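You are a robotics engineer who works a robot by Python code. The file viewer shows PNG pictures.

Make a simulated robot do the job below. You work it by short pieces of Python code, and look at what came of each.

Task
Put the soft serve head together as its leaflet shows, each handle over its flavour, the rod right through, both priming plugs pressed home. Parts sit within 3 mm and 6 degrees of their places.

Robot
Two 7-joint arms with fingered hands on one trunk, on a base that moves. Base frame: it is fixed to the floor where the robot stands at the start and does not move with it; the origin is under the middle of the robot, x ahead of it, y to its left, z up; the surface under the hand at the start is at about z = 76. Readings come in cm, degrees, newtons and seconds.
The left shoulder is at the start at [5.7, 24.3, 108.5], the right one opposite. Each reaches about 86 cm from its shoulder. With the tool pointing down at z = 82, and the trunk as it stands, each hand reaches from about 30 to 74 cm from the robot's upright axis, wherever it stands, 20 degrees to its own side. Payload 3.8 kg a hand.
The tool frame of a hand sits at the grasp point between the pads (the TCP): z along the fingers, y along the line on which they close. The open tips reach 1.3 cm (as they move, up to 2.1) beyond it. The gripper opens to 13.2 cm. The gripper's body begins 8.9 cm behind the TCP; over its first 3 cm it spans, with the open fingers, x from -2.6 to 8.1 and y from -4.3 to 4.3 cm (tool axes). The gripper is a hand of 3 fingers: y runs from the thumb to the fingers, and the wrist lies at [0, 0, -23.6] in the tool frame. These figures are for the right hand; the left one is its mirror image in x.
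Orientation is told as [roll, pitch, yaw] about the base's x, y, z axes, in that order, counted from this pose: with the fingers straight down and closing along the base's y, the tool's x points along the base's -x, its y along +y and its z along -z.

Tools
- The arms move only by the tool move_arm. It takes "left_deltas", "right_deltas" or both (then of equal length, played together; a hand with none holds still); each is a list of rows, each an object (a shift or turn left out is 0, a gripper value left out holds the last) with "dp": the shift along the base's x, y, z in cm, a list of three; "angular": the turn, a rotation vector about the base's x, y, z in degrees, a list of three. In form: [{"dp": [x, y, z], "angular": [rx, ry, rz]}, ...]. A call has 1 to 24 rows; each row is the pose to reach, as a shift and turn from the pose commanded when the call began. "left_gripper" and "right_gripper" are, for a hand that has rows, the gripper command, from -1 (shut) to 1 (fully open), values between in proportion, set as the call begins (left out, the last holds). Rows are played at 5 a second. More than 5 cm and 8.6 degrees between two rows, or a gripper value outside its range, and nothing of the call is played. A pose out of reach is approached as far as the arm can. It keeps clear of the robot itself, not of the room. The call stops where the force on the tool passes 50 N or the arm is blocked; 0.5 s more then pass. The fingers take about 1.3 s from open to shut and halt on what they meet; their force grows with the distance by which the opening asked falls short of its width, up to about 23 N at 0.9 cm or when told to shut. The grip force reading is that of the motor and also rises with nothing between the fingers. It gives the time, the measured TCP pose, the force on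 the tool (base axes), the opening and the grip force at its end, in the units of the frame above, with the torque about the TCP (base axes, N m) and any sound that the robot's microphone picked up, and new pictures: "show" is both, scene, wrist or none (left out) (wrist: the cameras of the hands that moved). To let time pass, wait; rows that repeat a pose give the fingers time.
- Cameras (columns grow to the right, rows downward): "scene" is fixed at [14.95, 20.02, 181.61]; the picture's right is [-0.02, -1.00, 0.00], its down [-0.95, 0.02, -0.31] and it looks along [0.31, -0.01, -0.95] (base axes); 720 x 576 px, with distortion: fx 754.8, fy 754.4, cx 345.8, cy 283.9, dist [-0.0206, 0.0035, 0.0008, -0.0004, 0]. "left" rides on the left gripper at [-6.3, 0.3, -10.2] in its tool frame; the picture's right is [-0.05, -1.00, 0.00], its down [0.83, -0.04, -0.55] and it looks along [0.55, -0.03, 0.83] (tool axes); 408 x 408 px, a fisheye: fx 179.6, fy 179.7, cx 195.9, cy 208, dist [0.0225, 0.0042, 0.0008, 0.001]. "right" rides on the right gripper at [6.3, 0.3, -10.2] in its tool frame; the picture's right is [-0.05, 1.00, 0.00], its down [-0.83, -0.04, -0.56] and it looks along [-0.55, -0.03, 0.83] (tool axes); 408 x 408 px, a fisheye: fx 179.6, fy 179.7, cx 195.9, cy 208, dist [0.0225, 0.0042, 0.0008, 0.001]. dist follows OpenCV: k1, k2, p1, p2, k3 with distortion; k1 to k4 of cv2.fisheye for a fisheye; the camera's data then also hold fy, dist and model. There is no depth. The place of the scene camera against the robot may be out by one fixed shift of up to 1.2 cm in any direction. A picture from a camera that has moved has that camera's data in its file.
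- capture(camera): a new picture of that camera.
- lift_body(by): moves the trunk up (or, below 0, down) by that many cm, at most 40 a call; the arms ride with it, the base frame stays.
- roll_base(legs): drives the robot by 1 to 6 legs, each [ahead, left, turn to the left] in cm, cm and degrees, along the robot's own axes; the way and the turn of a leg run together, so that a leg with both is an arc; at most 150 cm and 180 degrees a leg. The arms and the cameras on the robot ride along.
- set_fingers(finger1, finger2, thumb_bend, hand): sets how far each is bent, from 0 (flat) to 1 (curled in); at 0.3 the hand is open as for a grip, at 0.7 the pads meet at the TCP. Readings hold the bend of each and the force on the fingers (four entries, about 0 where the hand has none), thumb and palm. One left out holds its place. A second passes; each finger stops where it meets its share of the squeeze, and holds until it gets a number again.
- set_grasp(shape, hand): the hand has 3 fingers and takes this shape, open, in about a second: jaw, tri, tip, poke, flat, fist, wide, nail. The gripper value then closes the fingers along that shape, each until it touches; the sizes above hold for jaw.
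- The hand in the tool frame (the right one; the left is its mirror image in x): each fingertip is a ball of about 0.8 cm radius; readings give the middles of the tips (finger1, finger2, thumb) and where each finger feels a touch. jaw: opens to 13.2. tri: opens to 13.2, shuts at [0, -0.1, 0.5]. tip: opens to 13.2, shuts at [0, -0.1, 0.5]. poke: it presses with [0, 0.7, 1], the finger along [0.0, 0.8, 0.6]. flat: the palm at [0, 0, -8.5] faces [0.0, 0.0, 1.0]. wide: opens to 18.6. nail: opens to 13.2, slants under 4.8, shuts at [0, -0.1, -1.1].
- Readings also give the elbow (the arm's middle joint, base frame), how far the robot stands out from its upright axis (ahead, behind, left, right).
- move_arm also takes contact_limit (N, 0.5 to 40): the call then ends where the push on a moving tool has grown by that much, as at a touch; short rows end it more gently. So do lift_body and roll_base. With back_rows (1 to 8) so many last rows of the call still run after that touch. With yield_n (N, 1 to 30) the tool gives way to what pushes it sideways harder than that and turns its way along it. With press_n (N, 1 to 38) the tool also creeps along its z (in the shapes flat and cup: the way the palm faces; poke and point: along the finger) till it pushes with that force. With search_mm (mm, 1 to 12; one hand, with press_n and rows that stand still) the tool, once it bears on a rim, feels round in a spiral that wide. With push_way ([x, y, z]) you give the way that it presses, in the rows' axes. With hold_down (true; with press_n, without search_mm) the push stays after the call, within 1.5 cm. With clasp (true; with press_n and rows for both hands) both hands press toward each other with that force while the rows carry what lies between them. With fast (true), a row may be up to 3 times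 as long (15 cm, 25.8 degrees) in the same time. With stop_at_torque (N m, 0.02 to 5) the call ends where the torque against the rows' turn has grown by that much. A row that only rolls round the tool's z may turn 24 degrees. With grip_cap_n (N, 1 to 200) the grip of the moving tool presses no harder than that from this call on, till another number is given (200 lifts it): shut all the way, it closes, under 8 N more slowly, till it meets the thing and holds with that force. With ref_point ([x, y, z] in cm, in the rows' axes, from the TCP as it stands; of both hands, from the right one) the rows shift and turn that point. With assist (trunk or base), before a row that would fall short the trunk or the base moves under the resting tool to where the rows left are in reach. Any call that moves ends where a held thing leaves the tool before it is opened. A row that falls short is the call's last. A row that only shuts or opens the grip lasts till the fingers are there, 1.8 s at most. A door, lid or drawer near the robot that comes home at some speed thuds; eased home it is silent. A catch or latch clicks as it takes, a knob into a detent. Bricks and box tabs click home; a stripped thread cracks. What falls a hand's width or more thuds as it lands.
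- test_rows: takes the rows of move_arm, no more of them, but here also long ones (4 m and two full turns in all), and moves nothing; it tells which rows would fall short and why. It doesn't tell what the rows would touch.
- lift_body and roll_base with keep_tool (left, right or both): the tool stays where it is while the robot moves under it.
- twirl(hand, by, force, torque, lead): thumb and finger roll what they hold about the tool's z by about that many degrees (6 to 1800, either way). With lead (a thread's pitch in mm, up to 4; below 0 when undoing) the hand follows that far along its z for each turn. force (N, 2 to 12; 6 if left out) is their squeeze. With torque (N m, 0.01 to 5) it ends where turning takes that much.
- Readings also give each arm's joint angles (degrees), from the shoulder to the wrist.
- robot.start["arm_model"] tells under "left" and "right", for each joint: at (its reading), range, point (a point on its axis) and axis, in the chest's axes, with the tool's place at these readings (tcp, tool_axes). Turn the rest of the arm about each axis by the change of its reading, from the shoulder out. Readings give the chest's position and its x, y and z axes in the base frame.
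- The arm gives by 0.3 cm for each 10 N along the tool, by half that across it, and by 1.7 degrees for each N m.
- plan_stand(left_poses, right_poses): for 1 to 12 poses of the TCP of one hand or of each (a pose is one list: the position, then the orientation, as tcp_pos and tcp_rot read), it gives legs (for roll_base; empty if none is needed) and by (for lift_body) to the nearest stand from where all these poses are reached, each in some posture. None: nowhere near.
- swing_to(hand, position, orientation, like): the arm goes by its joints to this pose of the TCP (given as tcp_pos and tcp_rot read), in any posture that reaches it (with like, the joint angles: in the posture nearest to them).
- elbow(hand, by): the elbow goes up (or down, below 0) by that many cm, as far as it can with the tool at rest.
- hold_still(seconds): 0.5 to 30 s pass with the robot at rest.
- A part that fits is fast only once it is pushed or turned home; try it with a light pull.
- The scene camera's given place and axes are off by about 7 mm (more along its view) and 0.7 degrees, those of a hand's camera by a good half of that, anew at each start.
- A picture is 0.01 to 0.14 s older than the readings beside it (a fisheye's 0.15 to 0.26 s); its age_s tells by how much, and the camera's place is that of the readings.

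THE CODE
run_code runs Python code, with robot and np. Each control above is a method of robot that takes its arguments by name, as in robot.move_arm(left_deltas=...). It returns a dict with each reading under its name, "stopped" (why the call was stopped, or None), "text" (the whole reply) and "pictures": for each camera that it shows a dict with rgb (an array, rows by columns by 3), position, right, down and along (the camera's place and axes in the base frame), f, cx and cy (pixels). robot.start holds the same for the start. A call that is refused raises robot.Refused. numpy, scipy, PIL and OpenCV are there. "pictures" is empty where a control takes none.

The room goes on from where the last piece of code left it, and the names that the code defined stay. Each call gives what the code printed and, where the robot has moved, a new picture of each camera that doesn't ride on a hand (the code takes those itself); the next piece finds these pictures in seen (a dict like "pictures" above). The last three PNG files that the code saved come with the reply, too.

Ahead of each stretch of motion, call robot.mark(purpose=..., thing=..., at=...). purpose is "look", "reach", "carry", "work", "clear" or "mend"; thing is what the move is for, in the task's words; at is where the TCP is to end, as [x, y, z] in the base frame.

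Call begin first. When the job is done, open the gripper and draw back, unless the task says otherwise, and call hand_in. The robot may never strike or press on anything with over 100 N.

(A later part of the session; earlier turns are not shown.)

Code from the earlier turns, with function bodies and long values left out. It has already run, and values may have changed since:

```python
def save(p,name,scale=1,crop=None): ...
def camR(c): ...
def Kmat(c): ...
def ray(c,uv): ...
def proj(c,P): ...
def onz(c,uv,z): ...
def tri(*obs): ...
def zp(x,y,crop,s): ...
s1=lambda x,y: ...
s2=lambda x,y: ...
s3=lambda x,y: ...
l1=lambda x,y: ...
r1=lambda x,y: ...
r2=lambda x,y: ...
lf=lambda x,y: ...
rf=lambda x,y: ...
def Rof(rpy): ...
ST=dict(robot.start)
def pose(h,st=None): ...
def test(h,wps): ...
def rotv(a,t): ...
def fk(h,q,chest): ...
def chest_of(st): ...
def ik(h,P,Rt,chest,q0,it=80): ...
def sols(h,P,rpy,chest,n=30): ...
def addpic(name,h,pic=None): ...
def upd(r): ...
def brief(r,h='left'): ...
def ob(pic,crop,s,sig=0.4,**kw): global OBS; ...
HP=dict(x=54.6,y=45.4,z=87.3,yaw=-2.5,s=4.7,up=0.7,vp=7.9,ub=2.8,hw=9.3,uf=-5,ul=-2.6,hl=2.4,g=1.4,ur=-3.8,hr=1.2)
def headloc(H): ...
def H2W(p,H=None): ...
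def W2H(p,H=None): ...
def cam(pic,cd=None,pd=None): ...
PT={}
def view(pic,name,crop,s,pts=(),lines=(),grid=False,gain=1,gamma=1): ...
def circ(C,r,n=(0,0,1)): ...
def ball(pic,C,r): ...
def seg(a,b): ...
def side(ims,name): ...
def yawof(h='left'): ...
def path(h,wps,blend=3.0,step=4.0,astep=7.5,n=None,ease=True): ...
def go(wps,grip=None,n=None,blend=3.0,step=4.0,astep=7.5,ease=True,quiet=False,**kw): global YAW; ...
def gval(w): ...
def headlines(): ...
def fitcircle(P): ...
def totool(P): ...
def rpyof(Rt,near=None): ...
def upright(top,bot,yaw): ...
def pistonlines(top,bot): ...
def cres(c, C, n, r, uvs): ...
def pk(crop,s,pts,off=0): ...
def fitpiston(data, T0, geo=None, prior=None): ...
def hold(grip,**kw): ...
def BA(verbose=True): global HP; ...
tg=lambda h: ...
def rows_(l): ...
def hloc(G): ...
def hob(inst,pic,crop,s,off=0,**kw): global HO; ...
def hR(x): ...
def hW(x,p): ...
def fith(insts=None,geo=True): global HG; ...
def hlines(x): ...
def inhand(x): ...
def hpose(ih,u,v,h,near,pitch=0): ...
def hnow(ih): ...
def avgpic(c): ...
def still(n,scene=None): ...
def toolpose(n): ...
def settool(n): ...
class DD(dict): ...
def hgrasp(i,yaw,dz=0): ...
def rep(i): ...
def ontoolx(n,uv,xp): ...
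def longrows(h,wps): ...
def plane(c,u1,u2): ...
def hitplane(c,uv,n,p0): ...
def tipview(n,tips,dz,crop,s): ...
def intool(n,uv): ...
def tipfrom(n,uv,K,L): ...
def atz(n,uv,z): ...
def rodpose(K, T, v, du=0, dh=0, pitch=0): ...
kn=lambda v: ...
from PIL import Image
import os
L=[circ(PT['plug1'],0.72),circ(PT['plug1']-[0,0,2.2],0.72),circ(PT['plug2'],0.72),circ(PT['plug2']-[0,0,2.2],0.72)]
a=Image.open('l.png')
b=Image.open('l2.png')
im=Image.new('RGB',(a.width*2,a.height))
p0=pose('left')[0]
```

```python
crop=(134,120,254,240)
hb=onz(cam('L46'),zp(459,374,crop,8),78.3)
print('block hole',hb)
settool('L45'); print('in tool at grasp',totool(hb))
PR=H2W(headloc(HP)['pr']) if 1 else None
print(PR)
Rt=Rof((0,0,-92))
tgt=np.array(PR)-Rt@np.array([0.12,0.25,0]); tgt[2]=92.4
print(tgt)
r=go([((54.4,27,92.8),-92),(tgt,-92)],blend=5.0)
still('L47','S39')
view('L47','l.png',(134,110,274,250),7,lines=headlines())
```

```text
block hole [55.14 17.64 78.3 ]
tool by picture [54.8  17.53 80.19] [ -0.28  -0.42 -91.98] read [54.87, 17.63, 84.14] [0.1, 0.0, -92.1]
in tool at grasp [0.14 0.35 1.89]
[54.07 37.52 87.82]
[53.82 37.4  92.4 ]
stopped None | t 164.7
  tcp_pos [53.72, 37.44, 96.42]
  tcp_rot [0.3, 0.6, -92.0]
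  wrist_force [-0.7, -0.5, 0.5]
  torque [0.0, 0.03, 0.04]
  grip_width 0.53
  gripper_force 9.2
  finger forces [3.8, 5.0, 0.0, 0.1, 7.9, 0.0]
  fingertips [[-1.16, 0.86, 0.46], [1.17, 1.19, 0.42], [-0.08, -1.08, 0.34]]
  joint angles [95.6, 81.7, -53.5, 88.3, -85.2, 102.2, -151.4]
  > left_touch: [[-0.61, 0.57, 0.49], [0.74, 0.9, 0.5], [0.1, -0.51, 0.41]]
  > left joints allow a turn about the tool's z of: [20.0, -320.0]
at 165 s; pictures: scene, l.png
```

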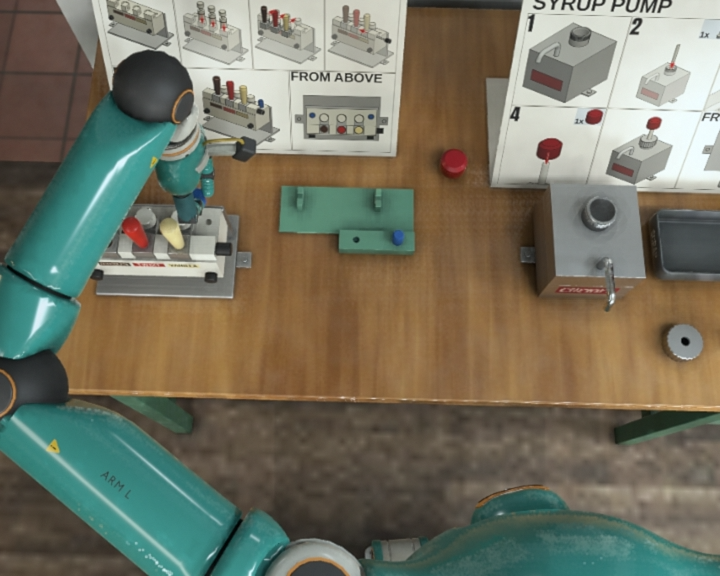

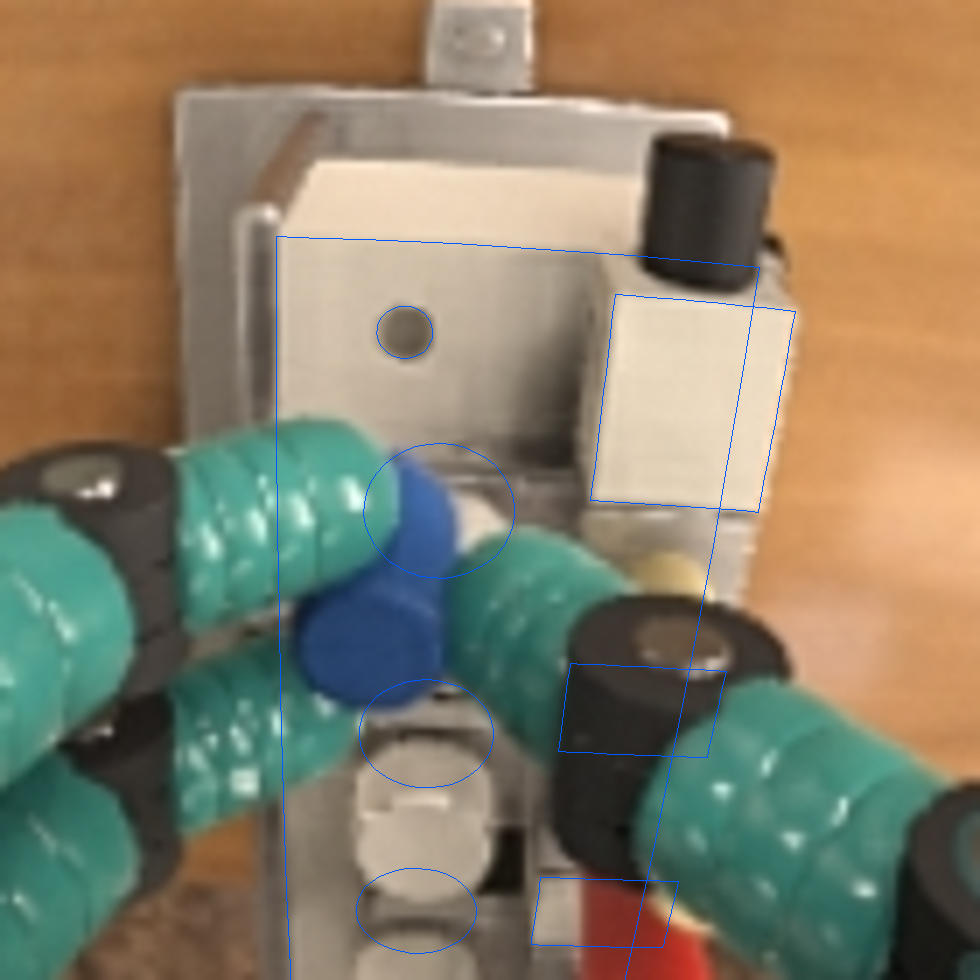

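```python
settool('L47')
p,R=pose('left')
def plugmodel(top,bot,r=0.78,rt=0.66,stem=1.3,rs=0.38):
    p,R=pose('left')
    T=p+R@np.array(top);B=p+R@np.array(bot);n=(B-T)/np.linalg.norm(B-T)
    return [circ(T,rt,n),circ(T+0.12*n,r,n),circ(B,r,n),circ(B+stem*n,rs,n)]
crop=(170,166,210,218)
view('L47','a.png',crop,18,lines=plugmodel((0.14,0.3,-0.3),(0.14,0.35,1.89)),gamma=0.8)
view('L47','b.png',crop,18,gamma=0.8)
def pair(fs,out):
    ims=[Image.open(f).convert('RGB') for f in fs];im=Image.new('RGB',(sum(i.width for i in ims),max(i.height for i in ims)));x=0
    for i in ims: im.paste(i,(x,0));x+=i.width
    im.save(out)
    for f in fs: os.remove(f)
pair(['a.png','b.png'],'l.png')
view('L46','a.png',crop,18,gamma=0.8);view('L45','b.png',crop,18,gamma=0.8)
pair(['a.png','b.png'],'l2.png')
view('S39','s.png',(160,170,260,270),9)
```

```text
tool by picture [53.71 37.41 96.41] [  0.27   0.64 -92.  ] read [53.72, 37.42, 96.43] [0.3, 0.6, -91.9]
at 165 s; pictures: l.png, l2.png, s.png
```

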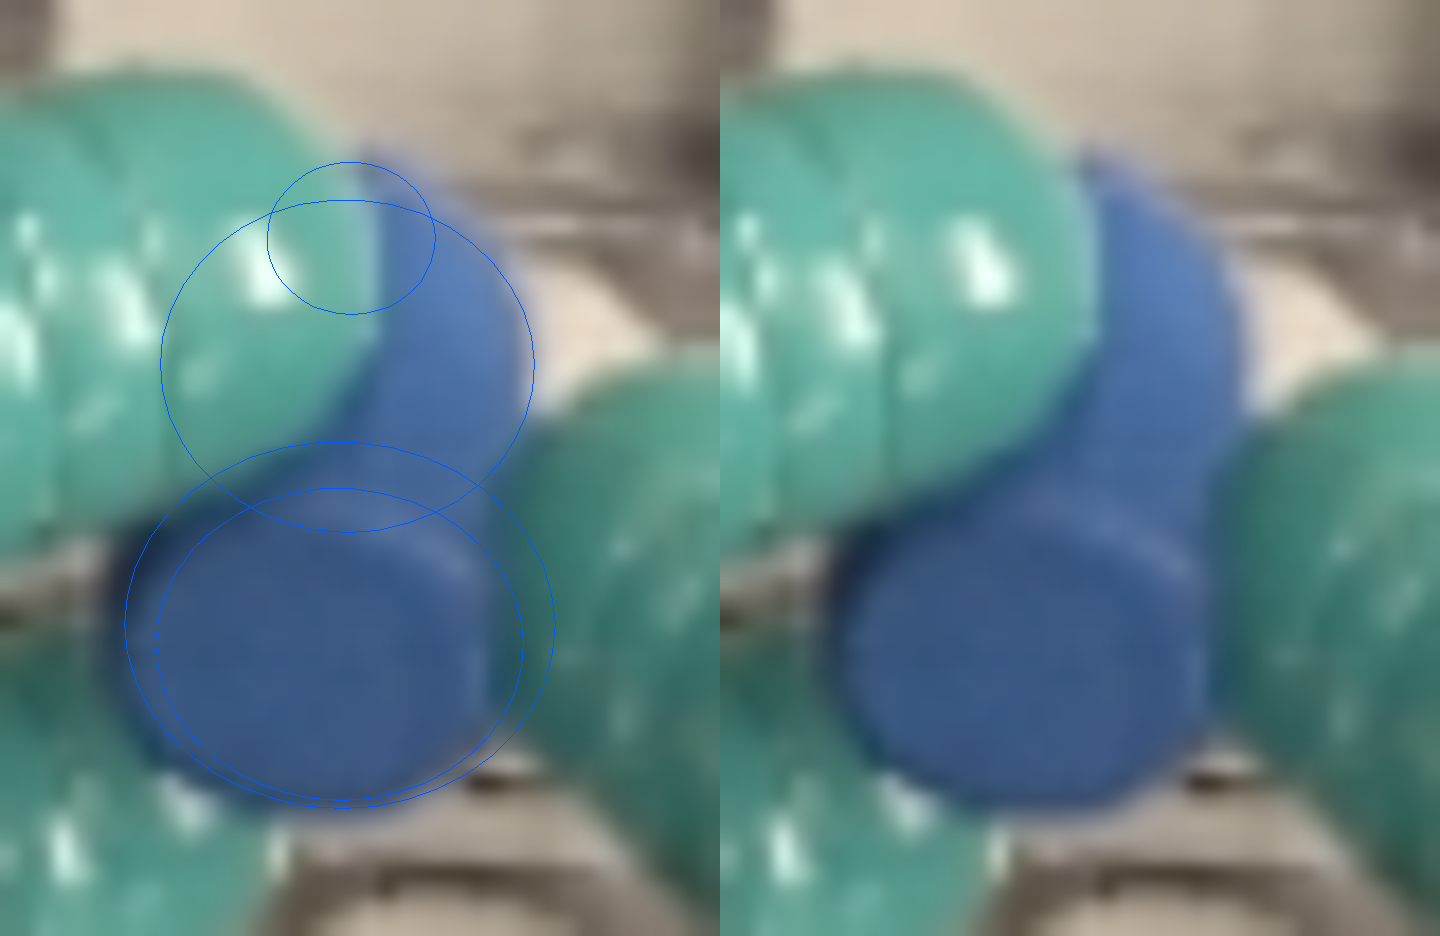

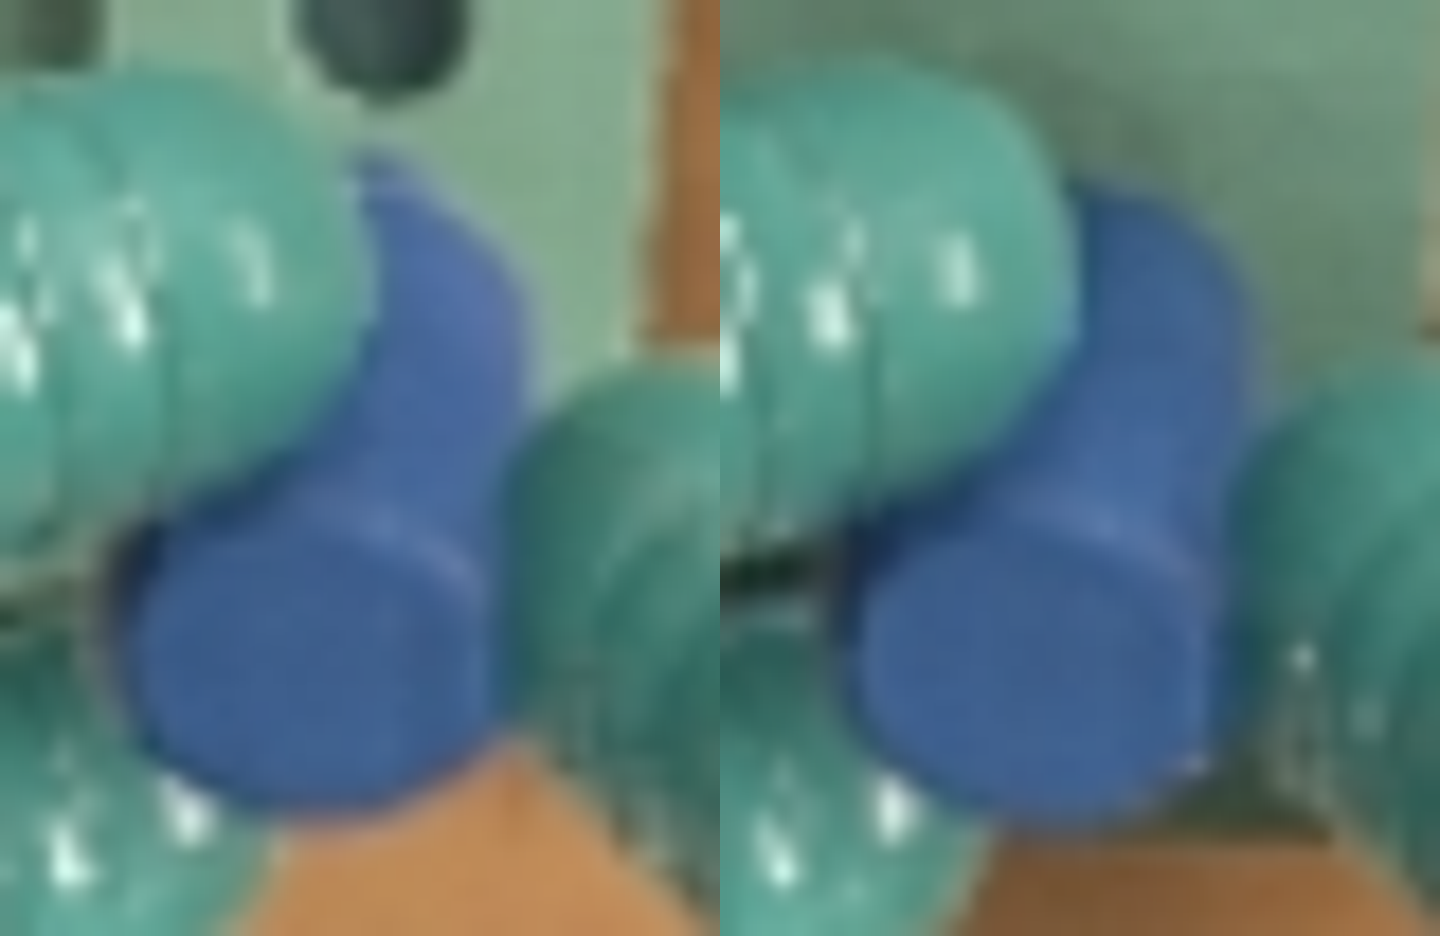

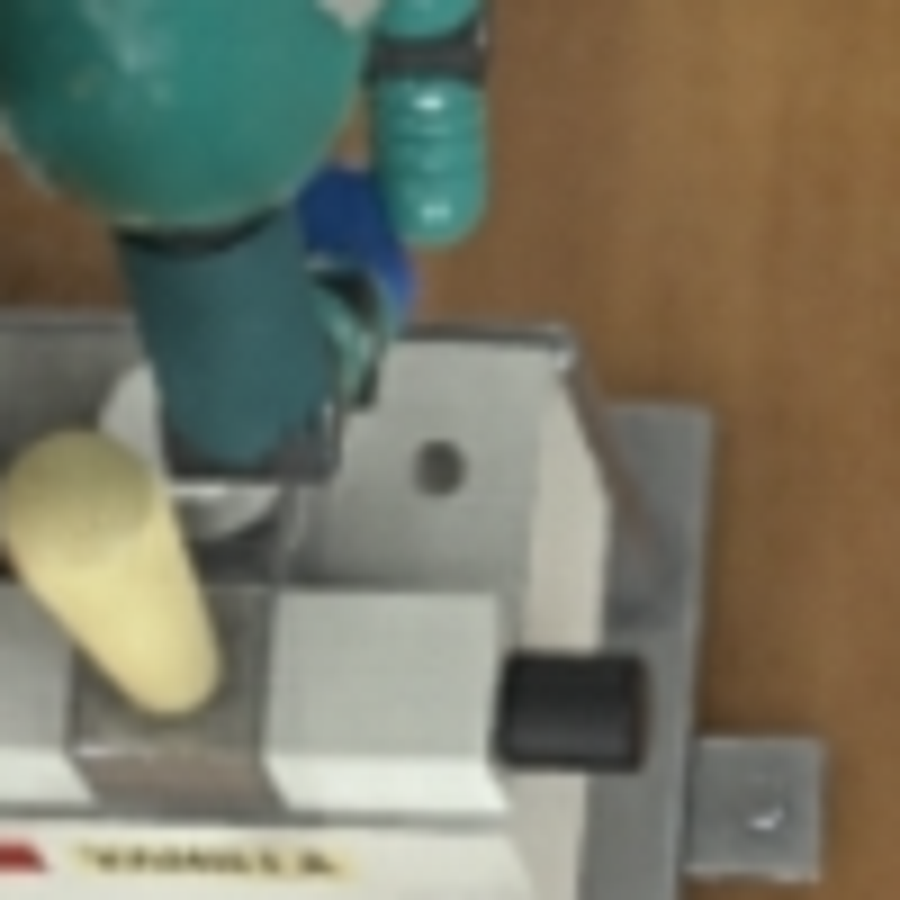

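```python
crop=(170,166,210,218)
view('L47','a.png',crop,18,lines=plugmodel((0.16,0.42,-0.33),(0.13,0.36,1.95),r=0.78,rt=0.64,stem=1.4),gamma=0.8)
view('L47','b.png',crop,18,lines=plugmodel((0.16,0.42,-0.33),(0.10,0.36,1.95),r=0.76,rt=0.62,stem=1.3),gamma=0.8)
pair(['a.png','b.png'],'l.png')
view('S39','s.png',(185,182,215,216),28,lines=plugmodel((0.16,0.42,-0.33),(0.13,0.36,1.95),r=0.78,rt=0.64,stem=1.4))
view('S39','s2.png',(195,207,225,237),28,lines=headlines())
```

```text
at 165 s; pictures: l.png, s.png, s2.png
```

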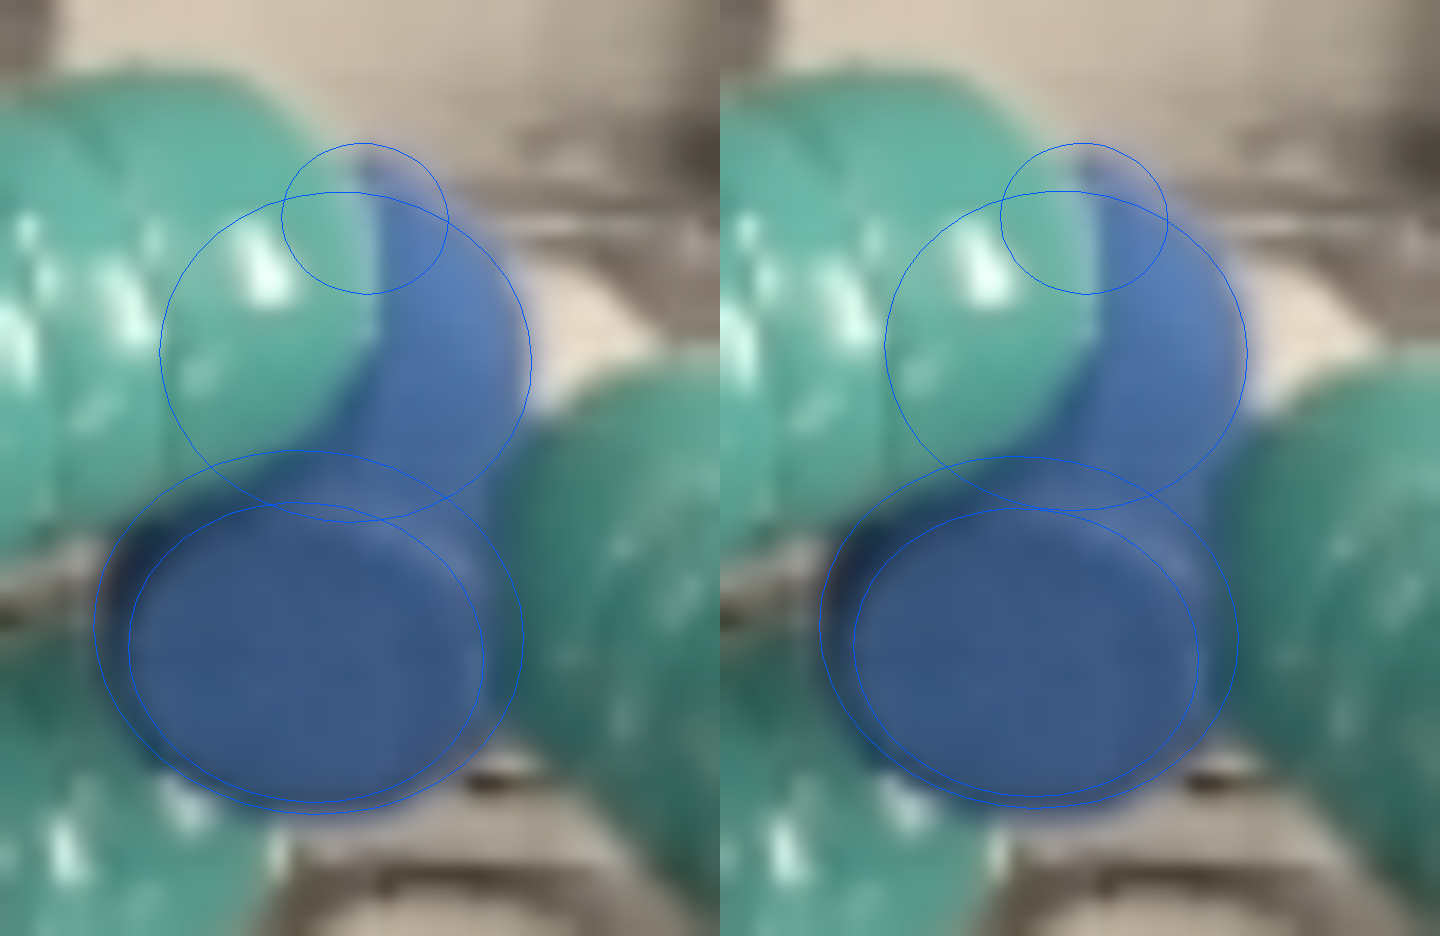

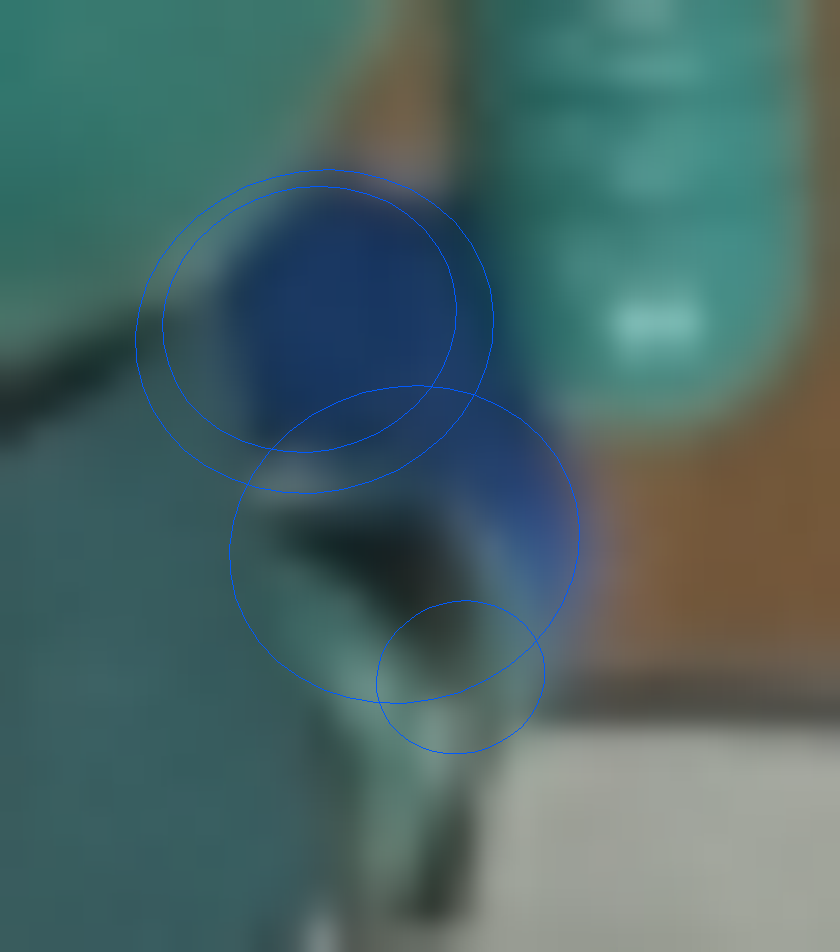

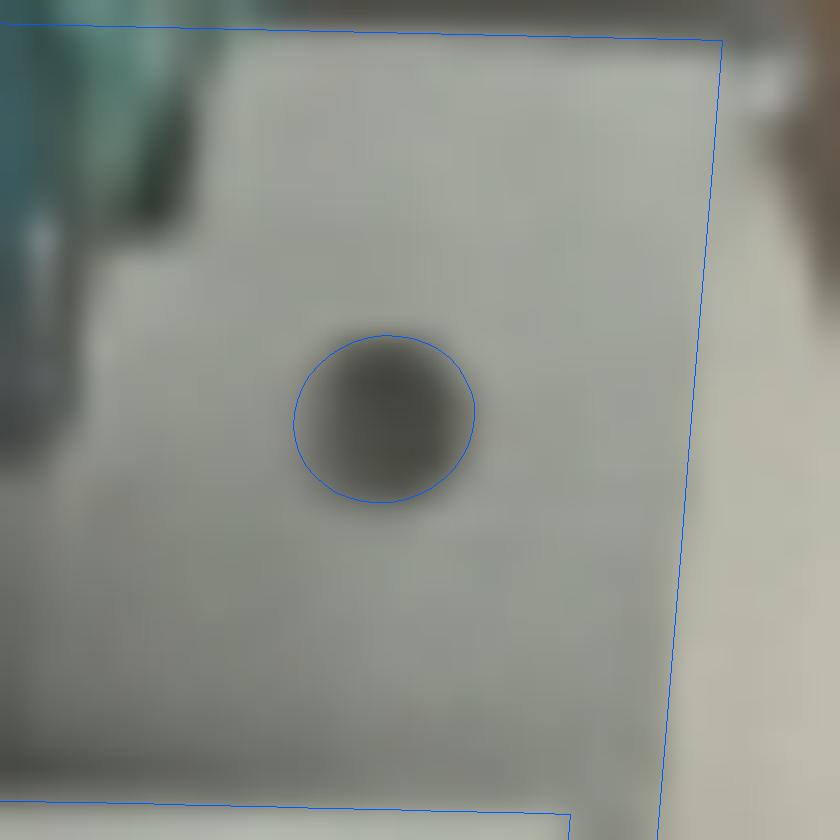

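```python
top=np.array((0.16,0.42,-0.33));bot=np.array((0.12,0.35,1.95))
n=(bot-top)/np.linalg.norm(bot-top);tip=bot+1.4*n
u=upright(top,bot,-92);print(u)
rp=u if np.shape(u)==(3,) else (rpyof(u) if np.shape(u)==(3,3) else None)
Rt=Rof(rp);print(rp,Rt@n)
tgt=np.array(PR)+[0,0,0.75]-Rt@tip;print(tgt,pose('left')[0])
r=go([(tgt,rp)],step=1.2,contact_limit=4)
still('L48','S40')
settool('L48');p,R=pose('left');print('tip',p+R@tip,'hole',PR)
view('L48','l.png',(150,140,240,230),11,lines=headlines()+plugmodel(top,bot,0.78,0.64,1.4))
```

```text
[[ 0.03  1.    0.03]
 [ 1.   -0.04  0.02]
 [ 0.02  0.03 -1.  ]]
[  1.76   1.   -91.98] [-0.  0. -1.]
[53.66 37.38 91.9 ] [53.71 37.41 96.41]
stopped None | t 167.4
  tcp_pos [53.75, 37.28, 91.97]
  tcp_rot [1.7, 0.8, -92.0]
  wrist_force [-1.1, -0.4, -1.0]
  torque [-0.03, -0.01, 0.01]
  grip_width 0.53
  gripper_force 9.7
  finger forces [3.8, 5.1, 0.0, 0.0, 7.8, 0.0]
  fingertips [[-1.16, 0.86, 0.46], [1.17, 1.19, 0.42], [-0.08, -1.08, 0.34]]
  joint angles [89.9, 82.4, -54.0, 92.0, -87.3, 95.2, -150.1]
  > left_touch: [[-0.54, 0.62, 0.57], [0.7, 0.88, 0.48], [0.13, -0.56, 0.34]]
  > left joints allow a turn about the tool's z of: [20.0, -320.0]
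tool by picture [53.7  37.3  91.94] [  1.72   0.79 -92.  ] read [53.74, 37.27, 91.98] [1.7, 0.8, -92.0]
tip [54.11 37.43 88.61] hole [54.07 37.52 87.82]
at 168 s; pictures: scene, l.png
```

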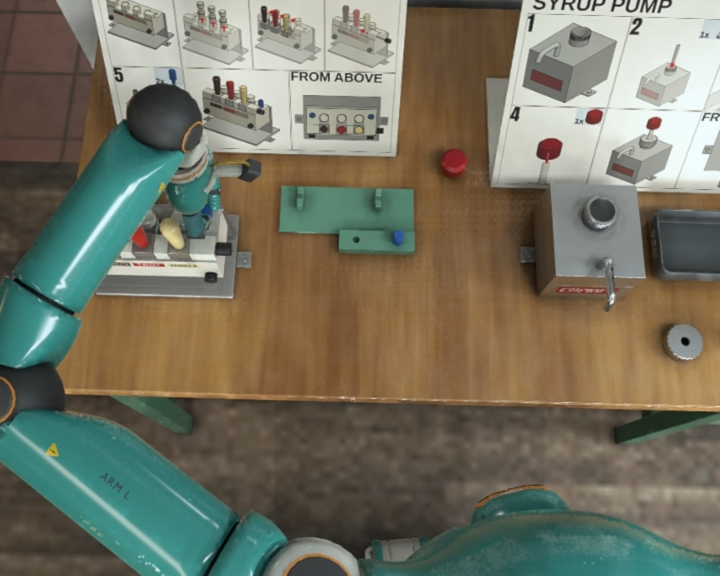

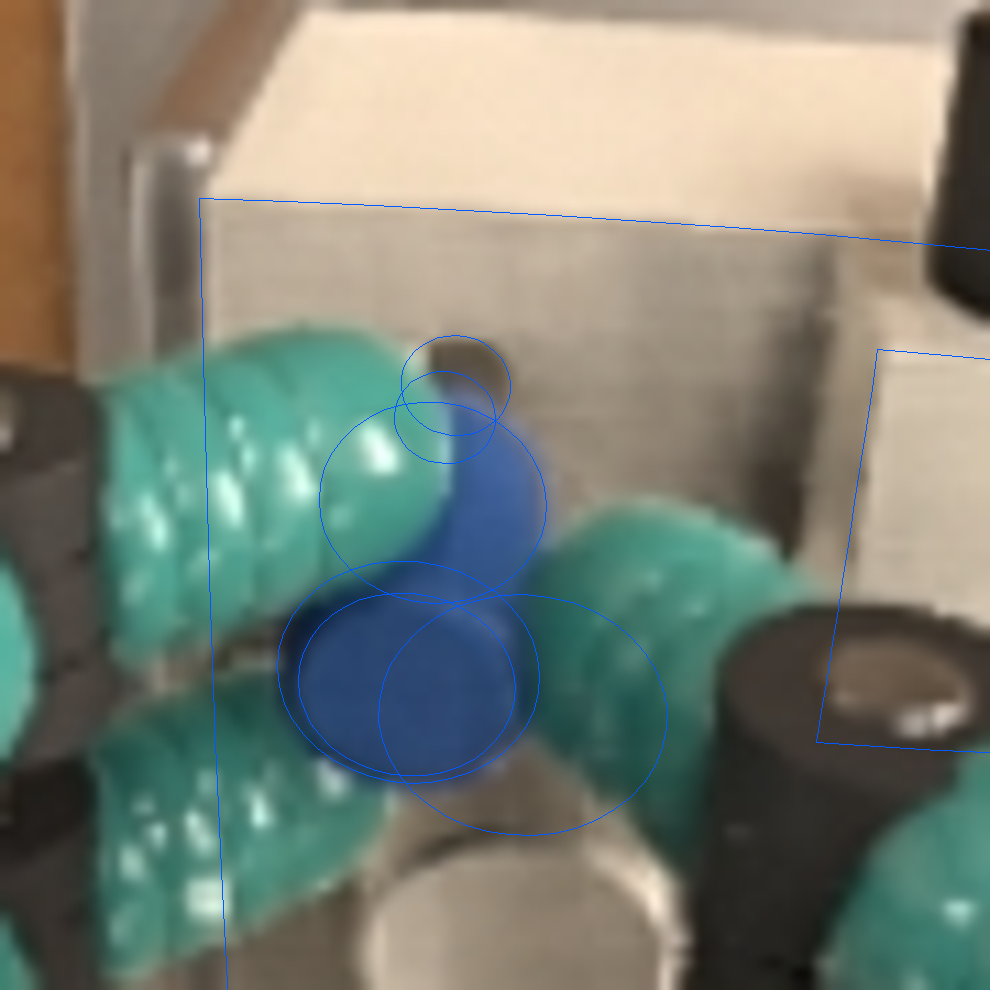

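```python
rows=[[-0.04,0.08,-0.3]]+[[-0.04,0.08,-z] for z in np.arange(0.55,2.5,0.25)]
r=robot.move_arm(left_deltas=rows_(rows),contact_limit=4);upd(r);brief(r)
print(r['text'][-600:])
still('L49')
settool('L49');p,R=pose('left');print('tip',p+R@tip,'bot',p+R@bot,'hole',PR)
view('L49','l.png',(150,140,240,230),11,lines=headlines()+plugmodel(top,bot,0.78,0.64,1.4))
```

```text
stopped stopped in row 9 (left hand): the force on the tool changed by as much as was asked; the commanded pose now lies on the row's line, as far along as the tool got | t 170.4
  tcp_pos [53.74, 37.37, 89.88]
  tcp_rot [1.7, 0.8, -92.0]
  wrist_force [0.8, 0.7, -0.2]
  torque [-0.04, -0.01, 0.0]
  grip_width 0.58
  gripper_force 10.8
  finger forces [4.8, 6.8, 0.0, 0.1, 10.0, 0.0]
  fingertips [[-1.16, 0.86, 0.46], [1.17, 1.19, 0.42], [-0.08, -1.08, 0.34]]
  joint angles [87.6, 82.3, -54.5, 92.7, -88.3, 92.7, -150.0]
  > left_touch: [[-0.6, 0.55, 0.5], [0.71, 0.9, 0.52], [0.1, -0.48, 0.43]]
  > left joints allow a turn about the tool's z of: [20.0, -320.0]
  > heard: snap
  > stopped in row 9 (left hand): the force on the tool changed by as much as was asked; the commanded pose now lies on the row's line, as far along as the tool got
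1, -7.46, 0.38]]
right_joint angles: [103.9, 116.1, -48.5, 126.1, 123.8, -103.8, -46.3]
right_elbow: [9.77, -54.12, 121.02]
left joints allow a turn about the tool's z of: [20.0, -320.0]
trunk travel left (down, up): [-39.4, 8.8]
robot x, y, heading: [0.27, -0.26, 0.0]
stands out: [59.0, 28.0, 57.0, 61.6]
chest position: [3.48, 0.02, 109.31]
chest axes: [[0.9091, 0.0, -0.4166], [0.0, 1.0, -0.0001], [0.4166, 0.0001, 0.9091]]
heard: snap
stopped in row 9 (left hand): the force on the tool changed by as much as was asked; the commanded pose now lies on the row's line, as far along as the tool got
tool by picture [53.71 37.38 89.88] [  1.73   0.81 -91.98] read [53.74, 37.37, 89.88] [1.7, 0.8, -92.0]
tip [54.12 37.51 86.55] bot [54.12 37.51 87.95] hole [54.07 37.52 87.82]
at 171 s; pictures: scene, l.png
```

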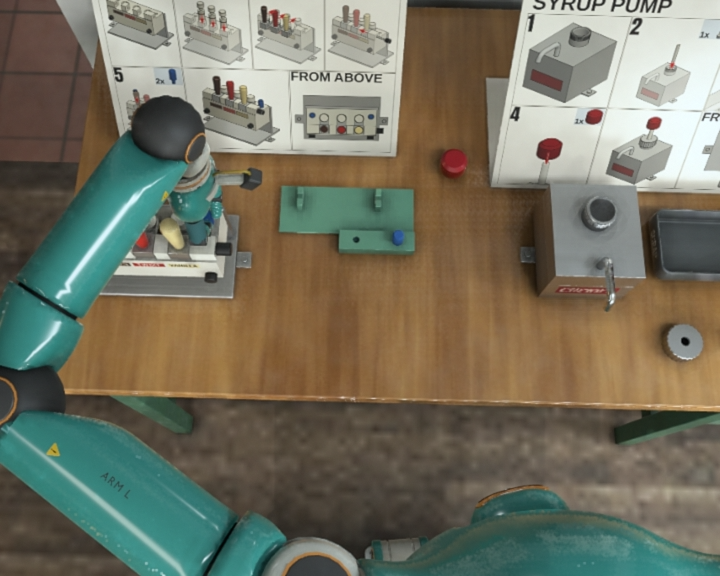

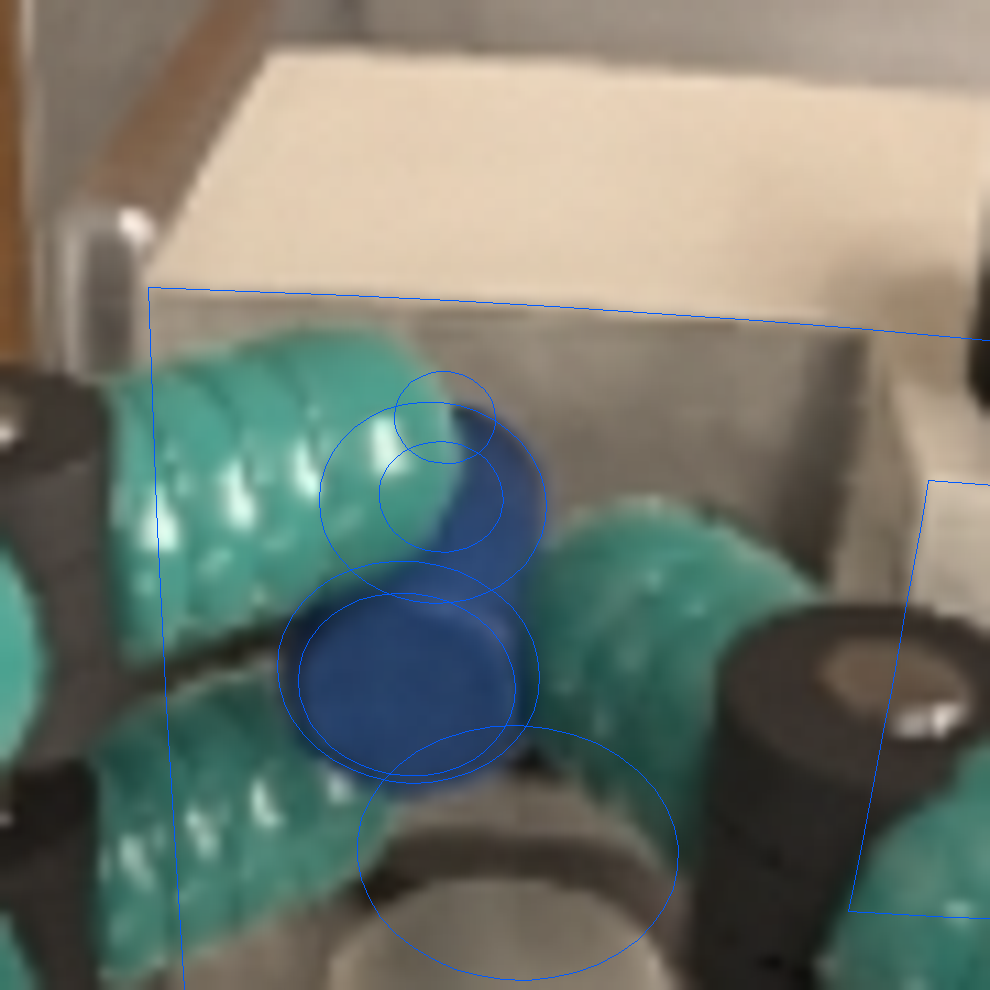

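```python
robot.mark(purpose='work',thing='priming plug',at=[53.74,37.37,89.7])
r=robot.move_arm(left_deltas=rows_([[0,0,-z] for z in (0.1,0.2,0.3,0.4,0.45,0.45)]),contact_limit=8);upd(r);brief(r)
still('L50')
print(ST['left_mean force'])
settool('L50');p,R=pose('left');print('tip',p+R@tip,'bot',p+R@bot,'hole',PR)
view('L50','l.png',(150,140,240,230),11,lines=headlines()+plugmodel(top,bot,0.78,0.64,1.4))
```

```text
stopped None | t 172.3
  tcp_pos [53.69, 37.48, 89.74]
  tcp_rot [1.8, 0.8, -92.0]
  wrist_force [-0.5, 1.0, 5.9]
  torque [-0.02, 0.02, -0.01]
  grip_width 0.6
  gripper_force 10.5
  finger forces [5.2, 7.8, 0.1, 0.1, 11.8, 0.0]
  fingertips [[-1.25, 0.9, 0.46], [1.17, 1.19, 0.42], [-0.08, -1.08, 0.34]]
  joint angles [87.4, 82.3, -54.4, 92.7, -88.4, 92.4, -150.0]
  > left_touch: [[-0.59, 0.62, 0.37], [0.74, 0.82, 0.47], [0.1, -0.51, 0.42]]
  > left joints allow a turn about the tool's z of: [20.0, -320.0]
[-0.64, 0.91, 4.89]
tool by picture [53.69 37.42 89.71] [  1.83   0.78 -91.99] read [53.69, 37.48, 89.74] [1.8, 0.8, -92.0]
tip [54.1  37.54 86.37] bot [54.1  37.55 87.77] hole [54.07 37.52 87.82]
at 173 s; pictures: scene, l.png
```

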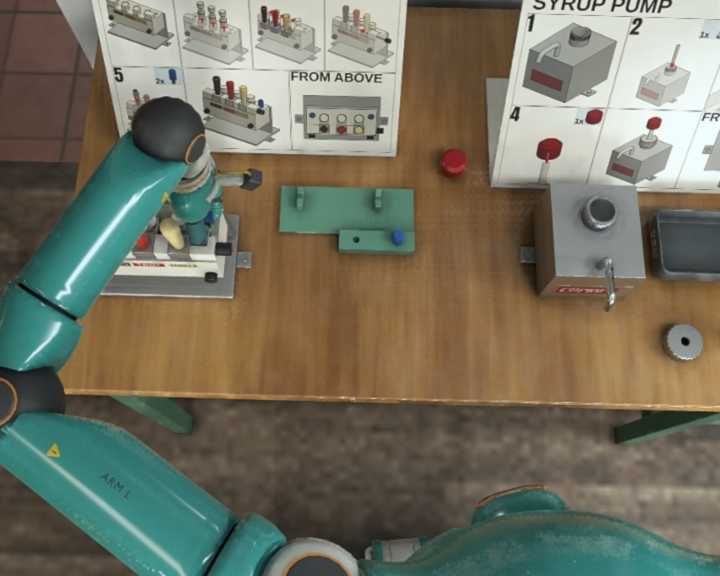

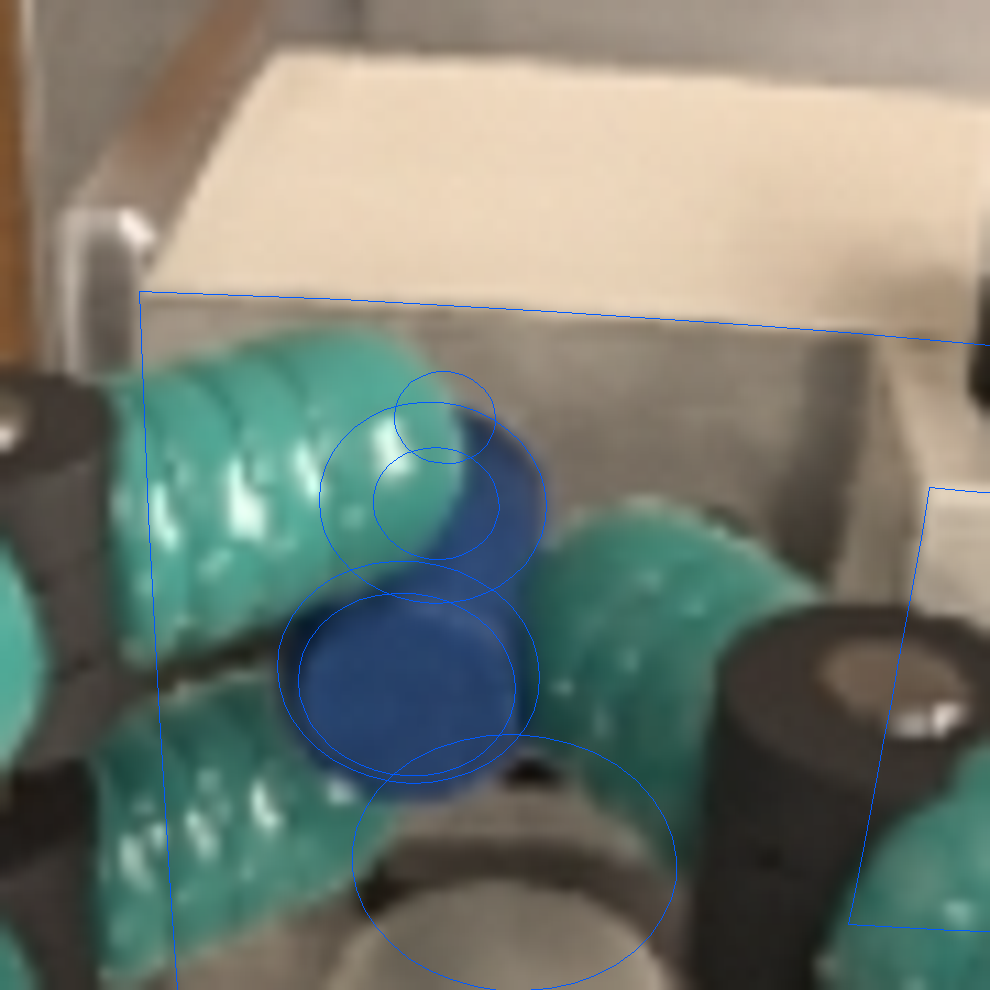

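```python
r=robot.move_arm(left_deltas=rows_([[0,0,z] for z in (0.2,0.4,0.55,0.65,0.65,0.65)]));upd(r);brief(r)
print(r.get('left_mean force'), r.get('heard'))
```

```text
stopped None | t 174.1
  tcp_pos [53.69, 37.35, 89.88]
  tcp_rot [1.6, 0.6, -92.0]
  wrist_force [0.1, -0.1, -4.6]
  torque [-0.02, 0.0, -0.01]
  grip_width 0.59
  gripper_force 10.9
  finger forces [5.3, 6.7, 0.0, 0.0, 10.1, 0.0]
  fingertips [[-1.2, 0.93, 0.56], [1.17, 1.19, 0.42], [-0.08, -1.08, 0.34]]
  joint angles [87.6, 82.3, -54.4, 92.7, -88.2, 92.8, -150.0]
  > left_mean force: [-0.15, -0.64, -4.55]
  > left_touch: [[-0.53, 0.71, 0.47], [0.74, 0.78, 0.45], [0.04, -0.45, 0.42]]
  > right_mean force: [-0.1, 0.2, 0.03]
  > left joints allow a turn about the tool's z of: [20.0, -320.0]
[-0.15, -0.64, -4.55] None
at 174 s; pictures: scene
```

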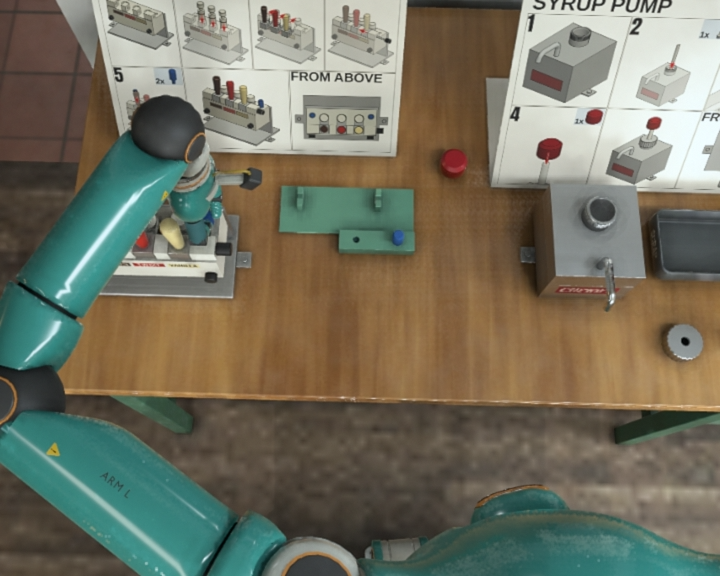

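```python
robot.mark(purpose='clear',thing='priming plug',at=[53.9,37.35,93.0])
r=robot.move_arm(left_deltas=rows_([[0.05,0,-0.15],[0.15,0,-0.15],[0.2,0,0.2],[0.2,0,1.0],[0.2,0,2.0],[0.2,0,3.0]]),left_gripper=gval(1.6),contact_limit=8);upd(r);brief(r)
if r['stopped'] is None:
    yaw2=-25
    P2=np.array([54.88,11.64,80.6])
    g2=P2-Rof((0,0,yaw2))@np.array([0.12,0.30,0]);g2[2]=80.1
    robot.mark(purpose='reach',thing='priming plug',at=list(np.round(g2,2)))
    p0=pose('left')[0]
    r=go([((54.2,29,93.0),-76),((g2[0],g2[1]+1.0,87.0),-30),(g2+[0,0,3.4],yaw2)],blend=4,grip=gval(2.8))
    still('L51','S41')
    view('L51','l.png',(134,110,274,250),7,lines=[circ(P2,0.64),circ(P2-[0,0,2.28],0.78)])
    view('S41','s.png',(60,170,280,310),6)
```

```text
stopped None | t 176.2
  tcp_pos [53.94, 37.29, 93.08]
  tcp_rot [1.7, 0.6, -92.0]
  wrist_force [-0.9, 0.1, -0.1]
  torque [0.01, 0.01, -0.01]
  grip_width 1.67
  gripper_force 0.2
  finger forces [0.0, 0.1, 0.1, 0.0, 0.1, 0.1]
  fingertips [[-1.23, 1.59, 0.51], [1.21, 1.64, 0.53], [-0.05, -1.68, 0.34]]
  joint angles [90.8, 82.3, -53.1, 91.3, -87.0, 96.9, -150.4]
  > left joints allow a turn about the tool's z of: [20.0, -320.0]
stopped None | t 179.0
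  tcp_pos [54.81, 11.51, 83.48]
  tcp_rot [0.2, 0.6, -25.3]
  wrist_force [-0.1, 0.3, -0.2]
  torque [-0.01, 0.01, 0.01]
  grip_width 2.79
  gripper_force 0.1
  finger forces [0.0, 0.1, 0.1, 0.1, 0.1, 0.0]
  fingertips [[-1.2, 2.23, 0.47], [1.23, 2.14, 0.49], [-0.05, -2.35, 0.36]]
  joint angles [95.8, 47.4, -61.5, 88.6, -98.5, 95.2, -54.8]
  > left joints allow a turn about the tool's z of: [110.0, -230.0]
at 180 s; pictures: scene, l.png, s.png
```

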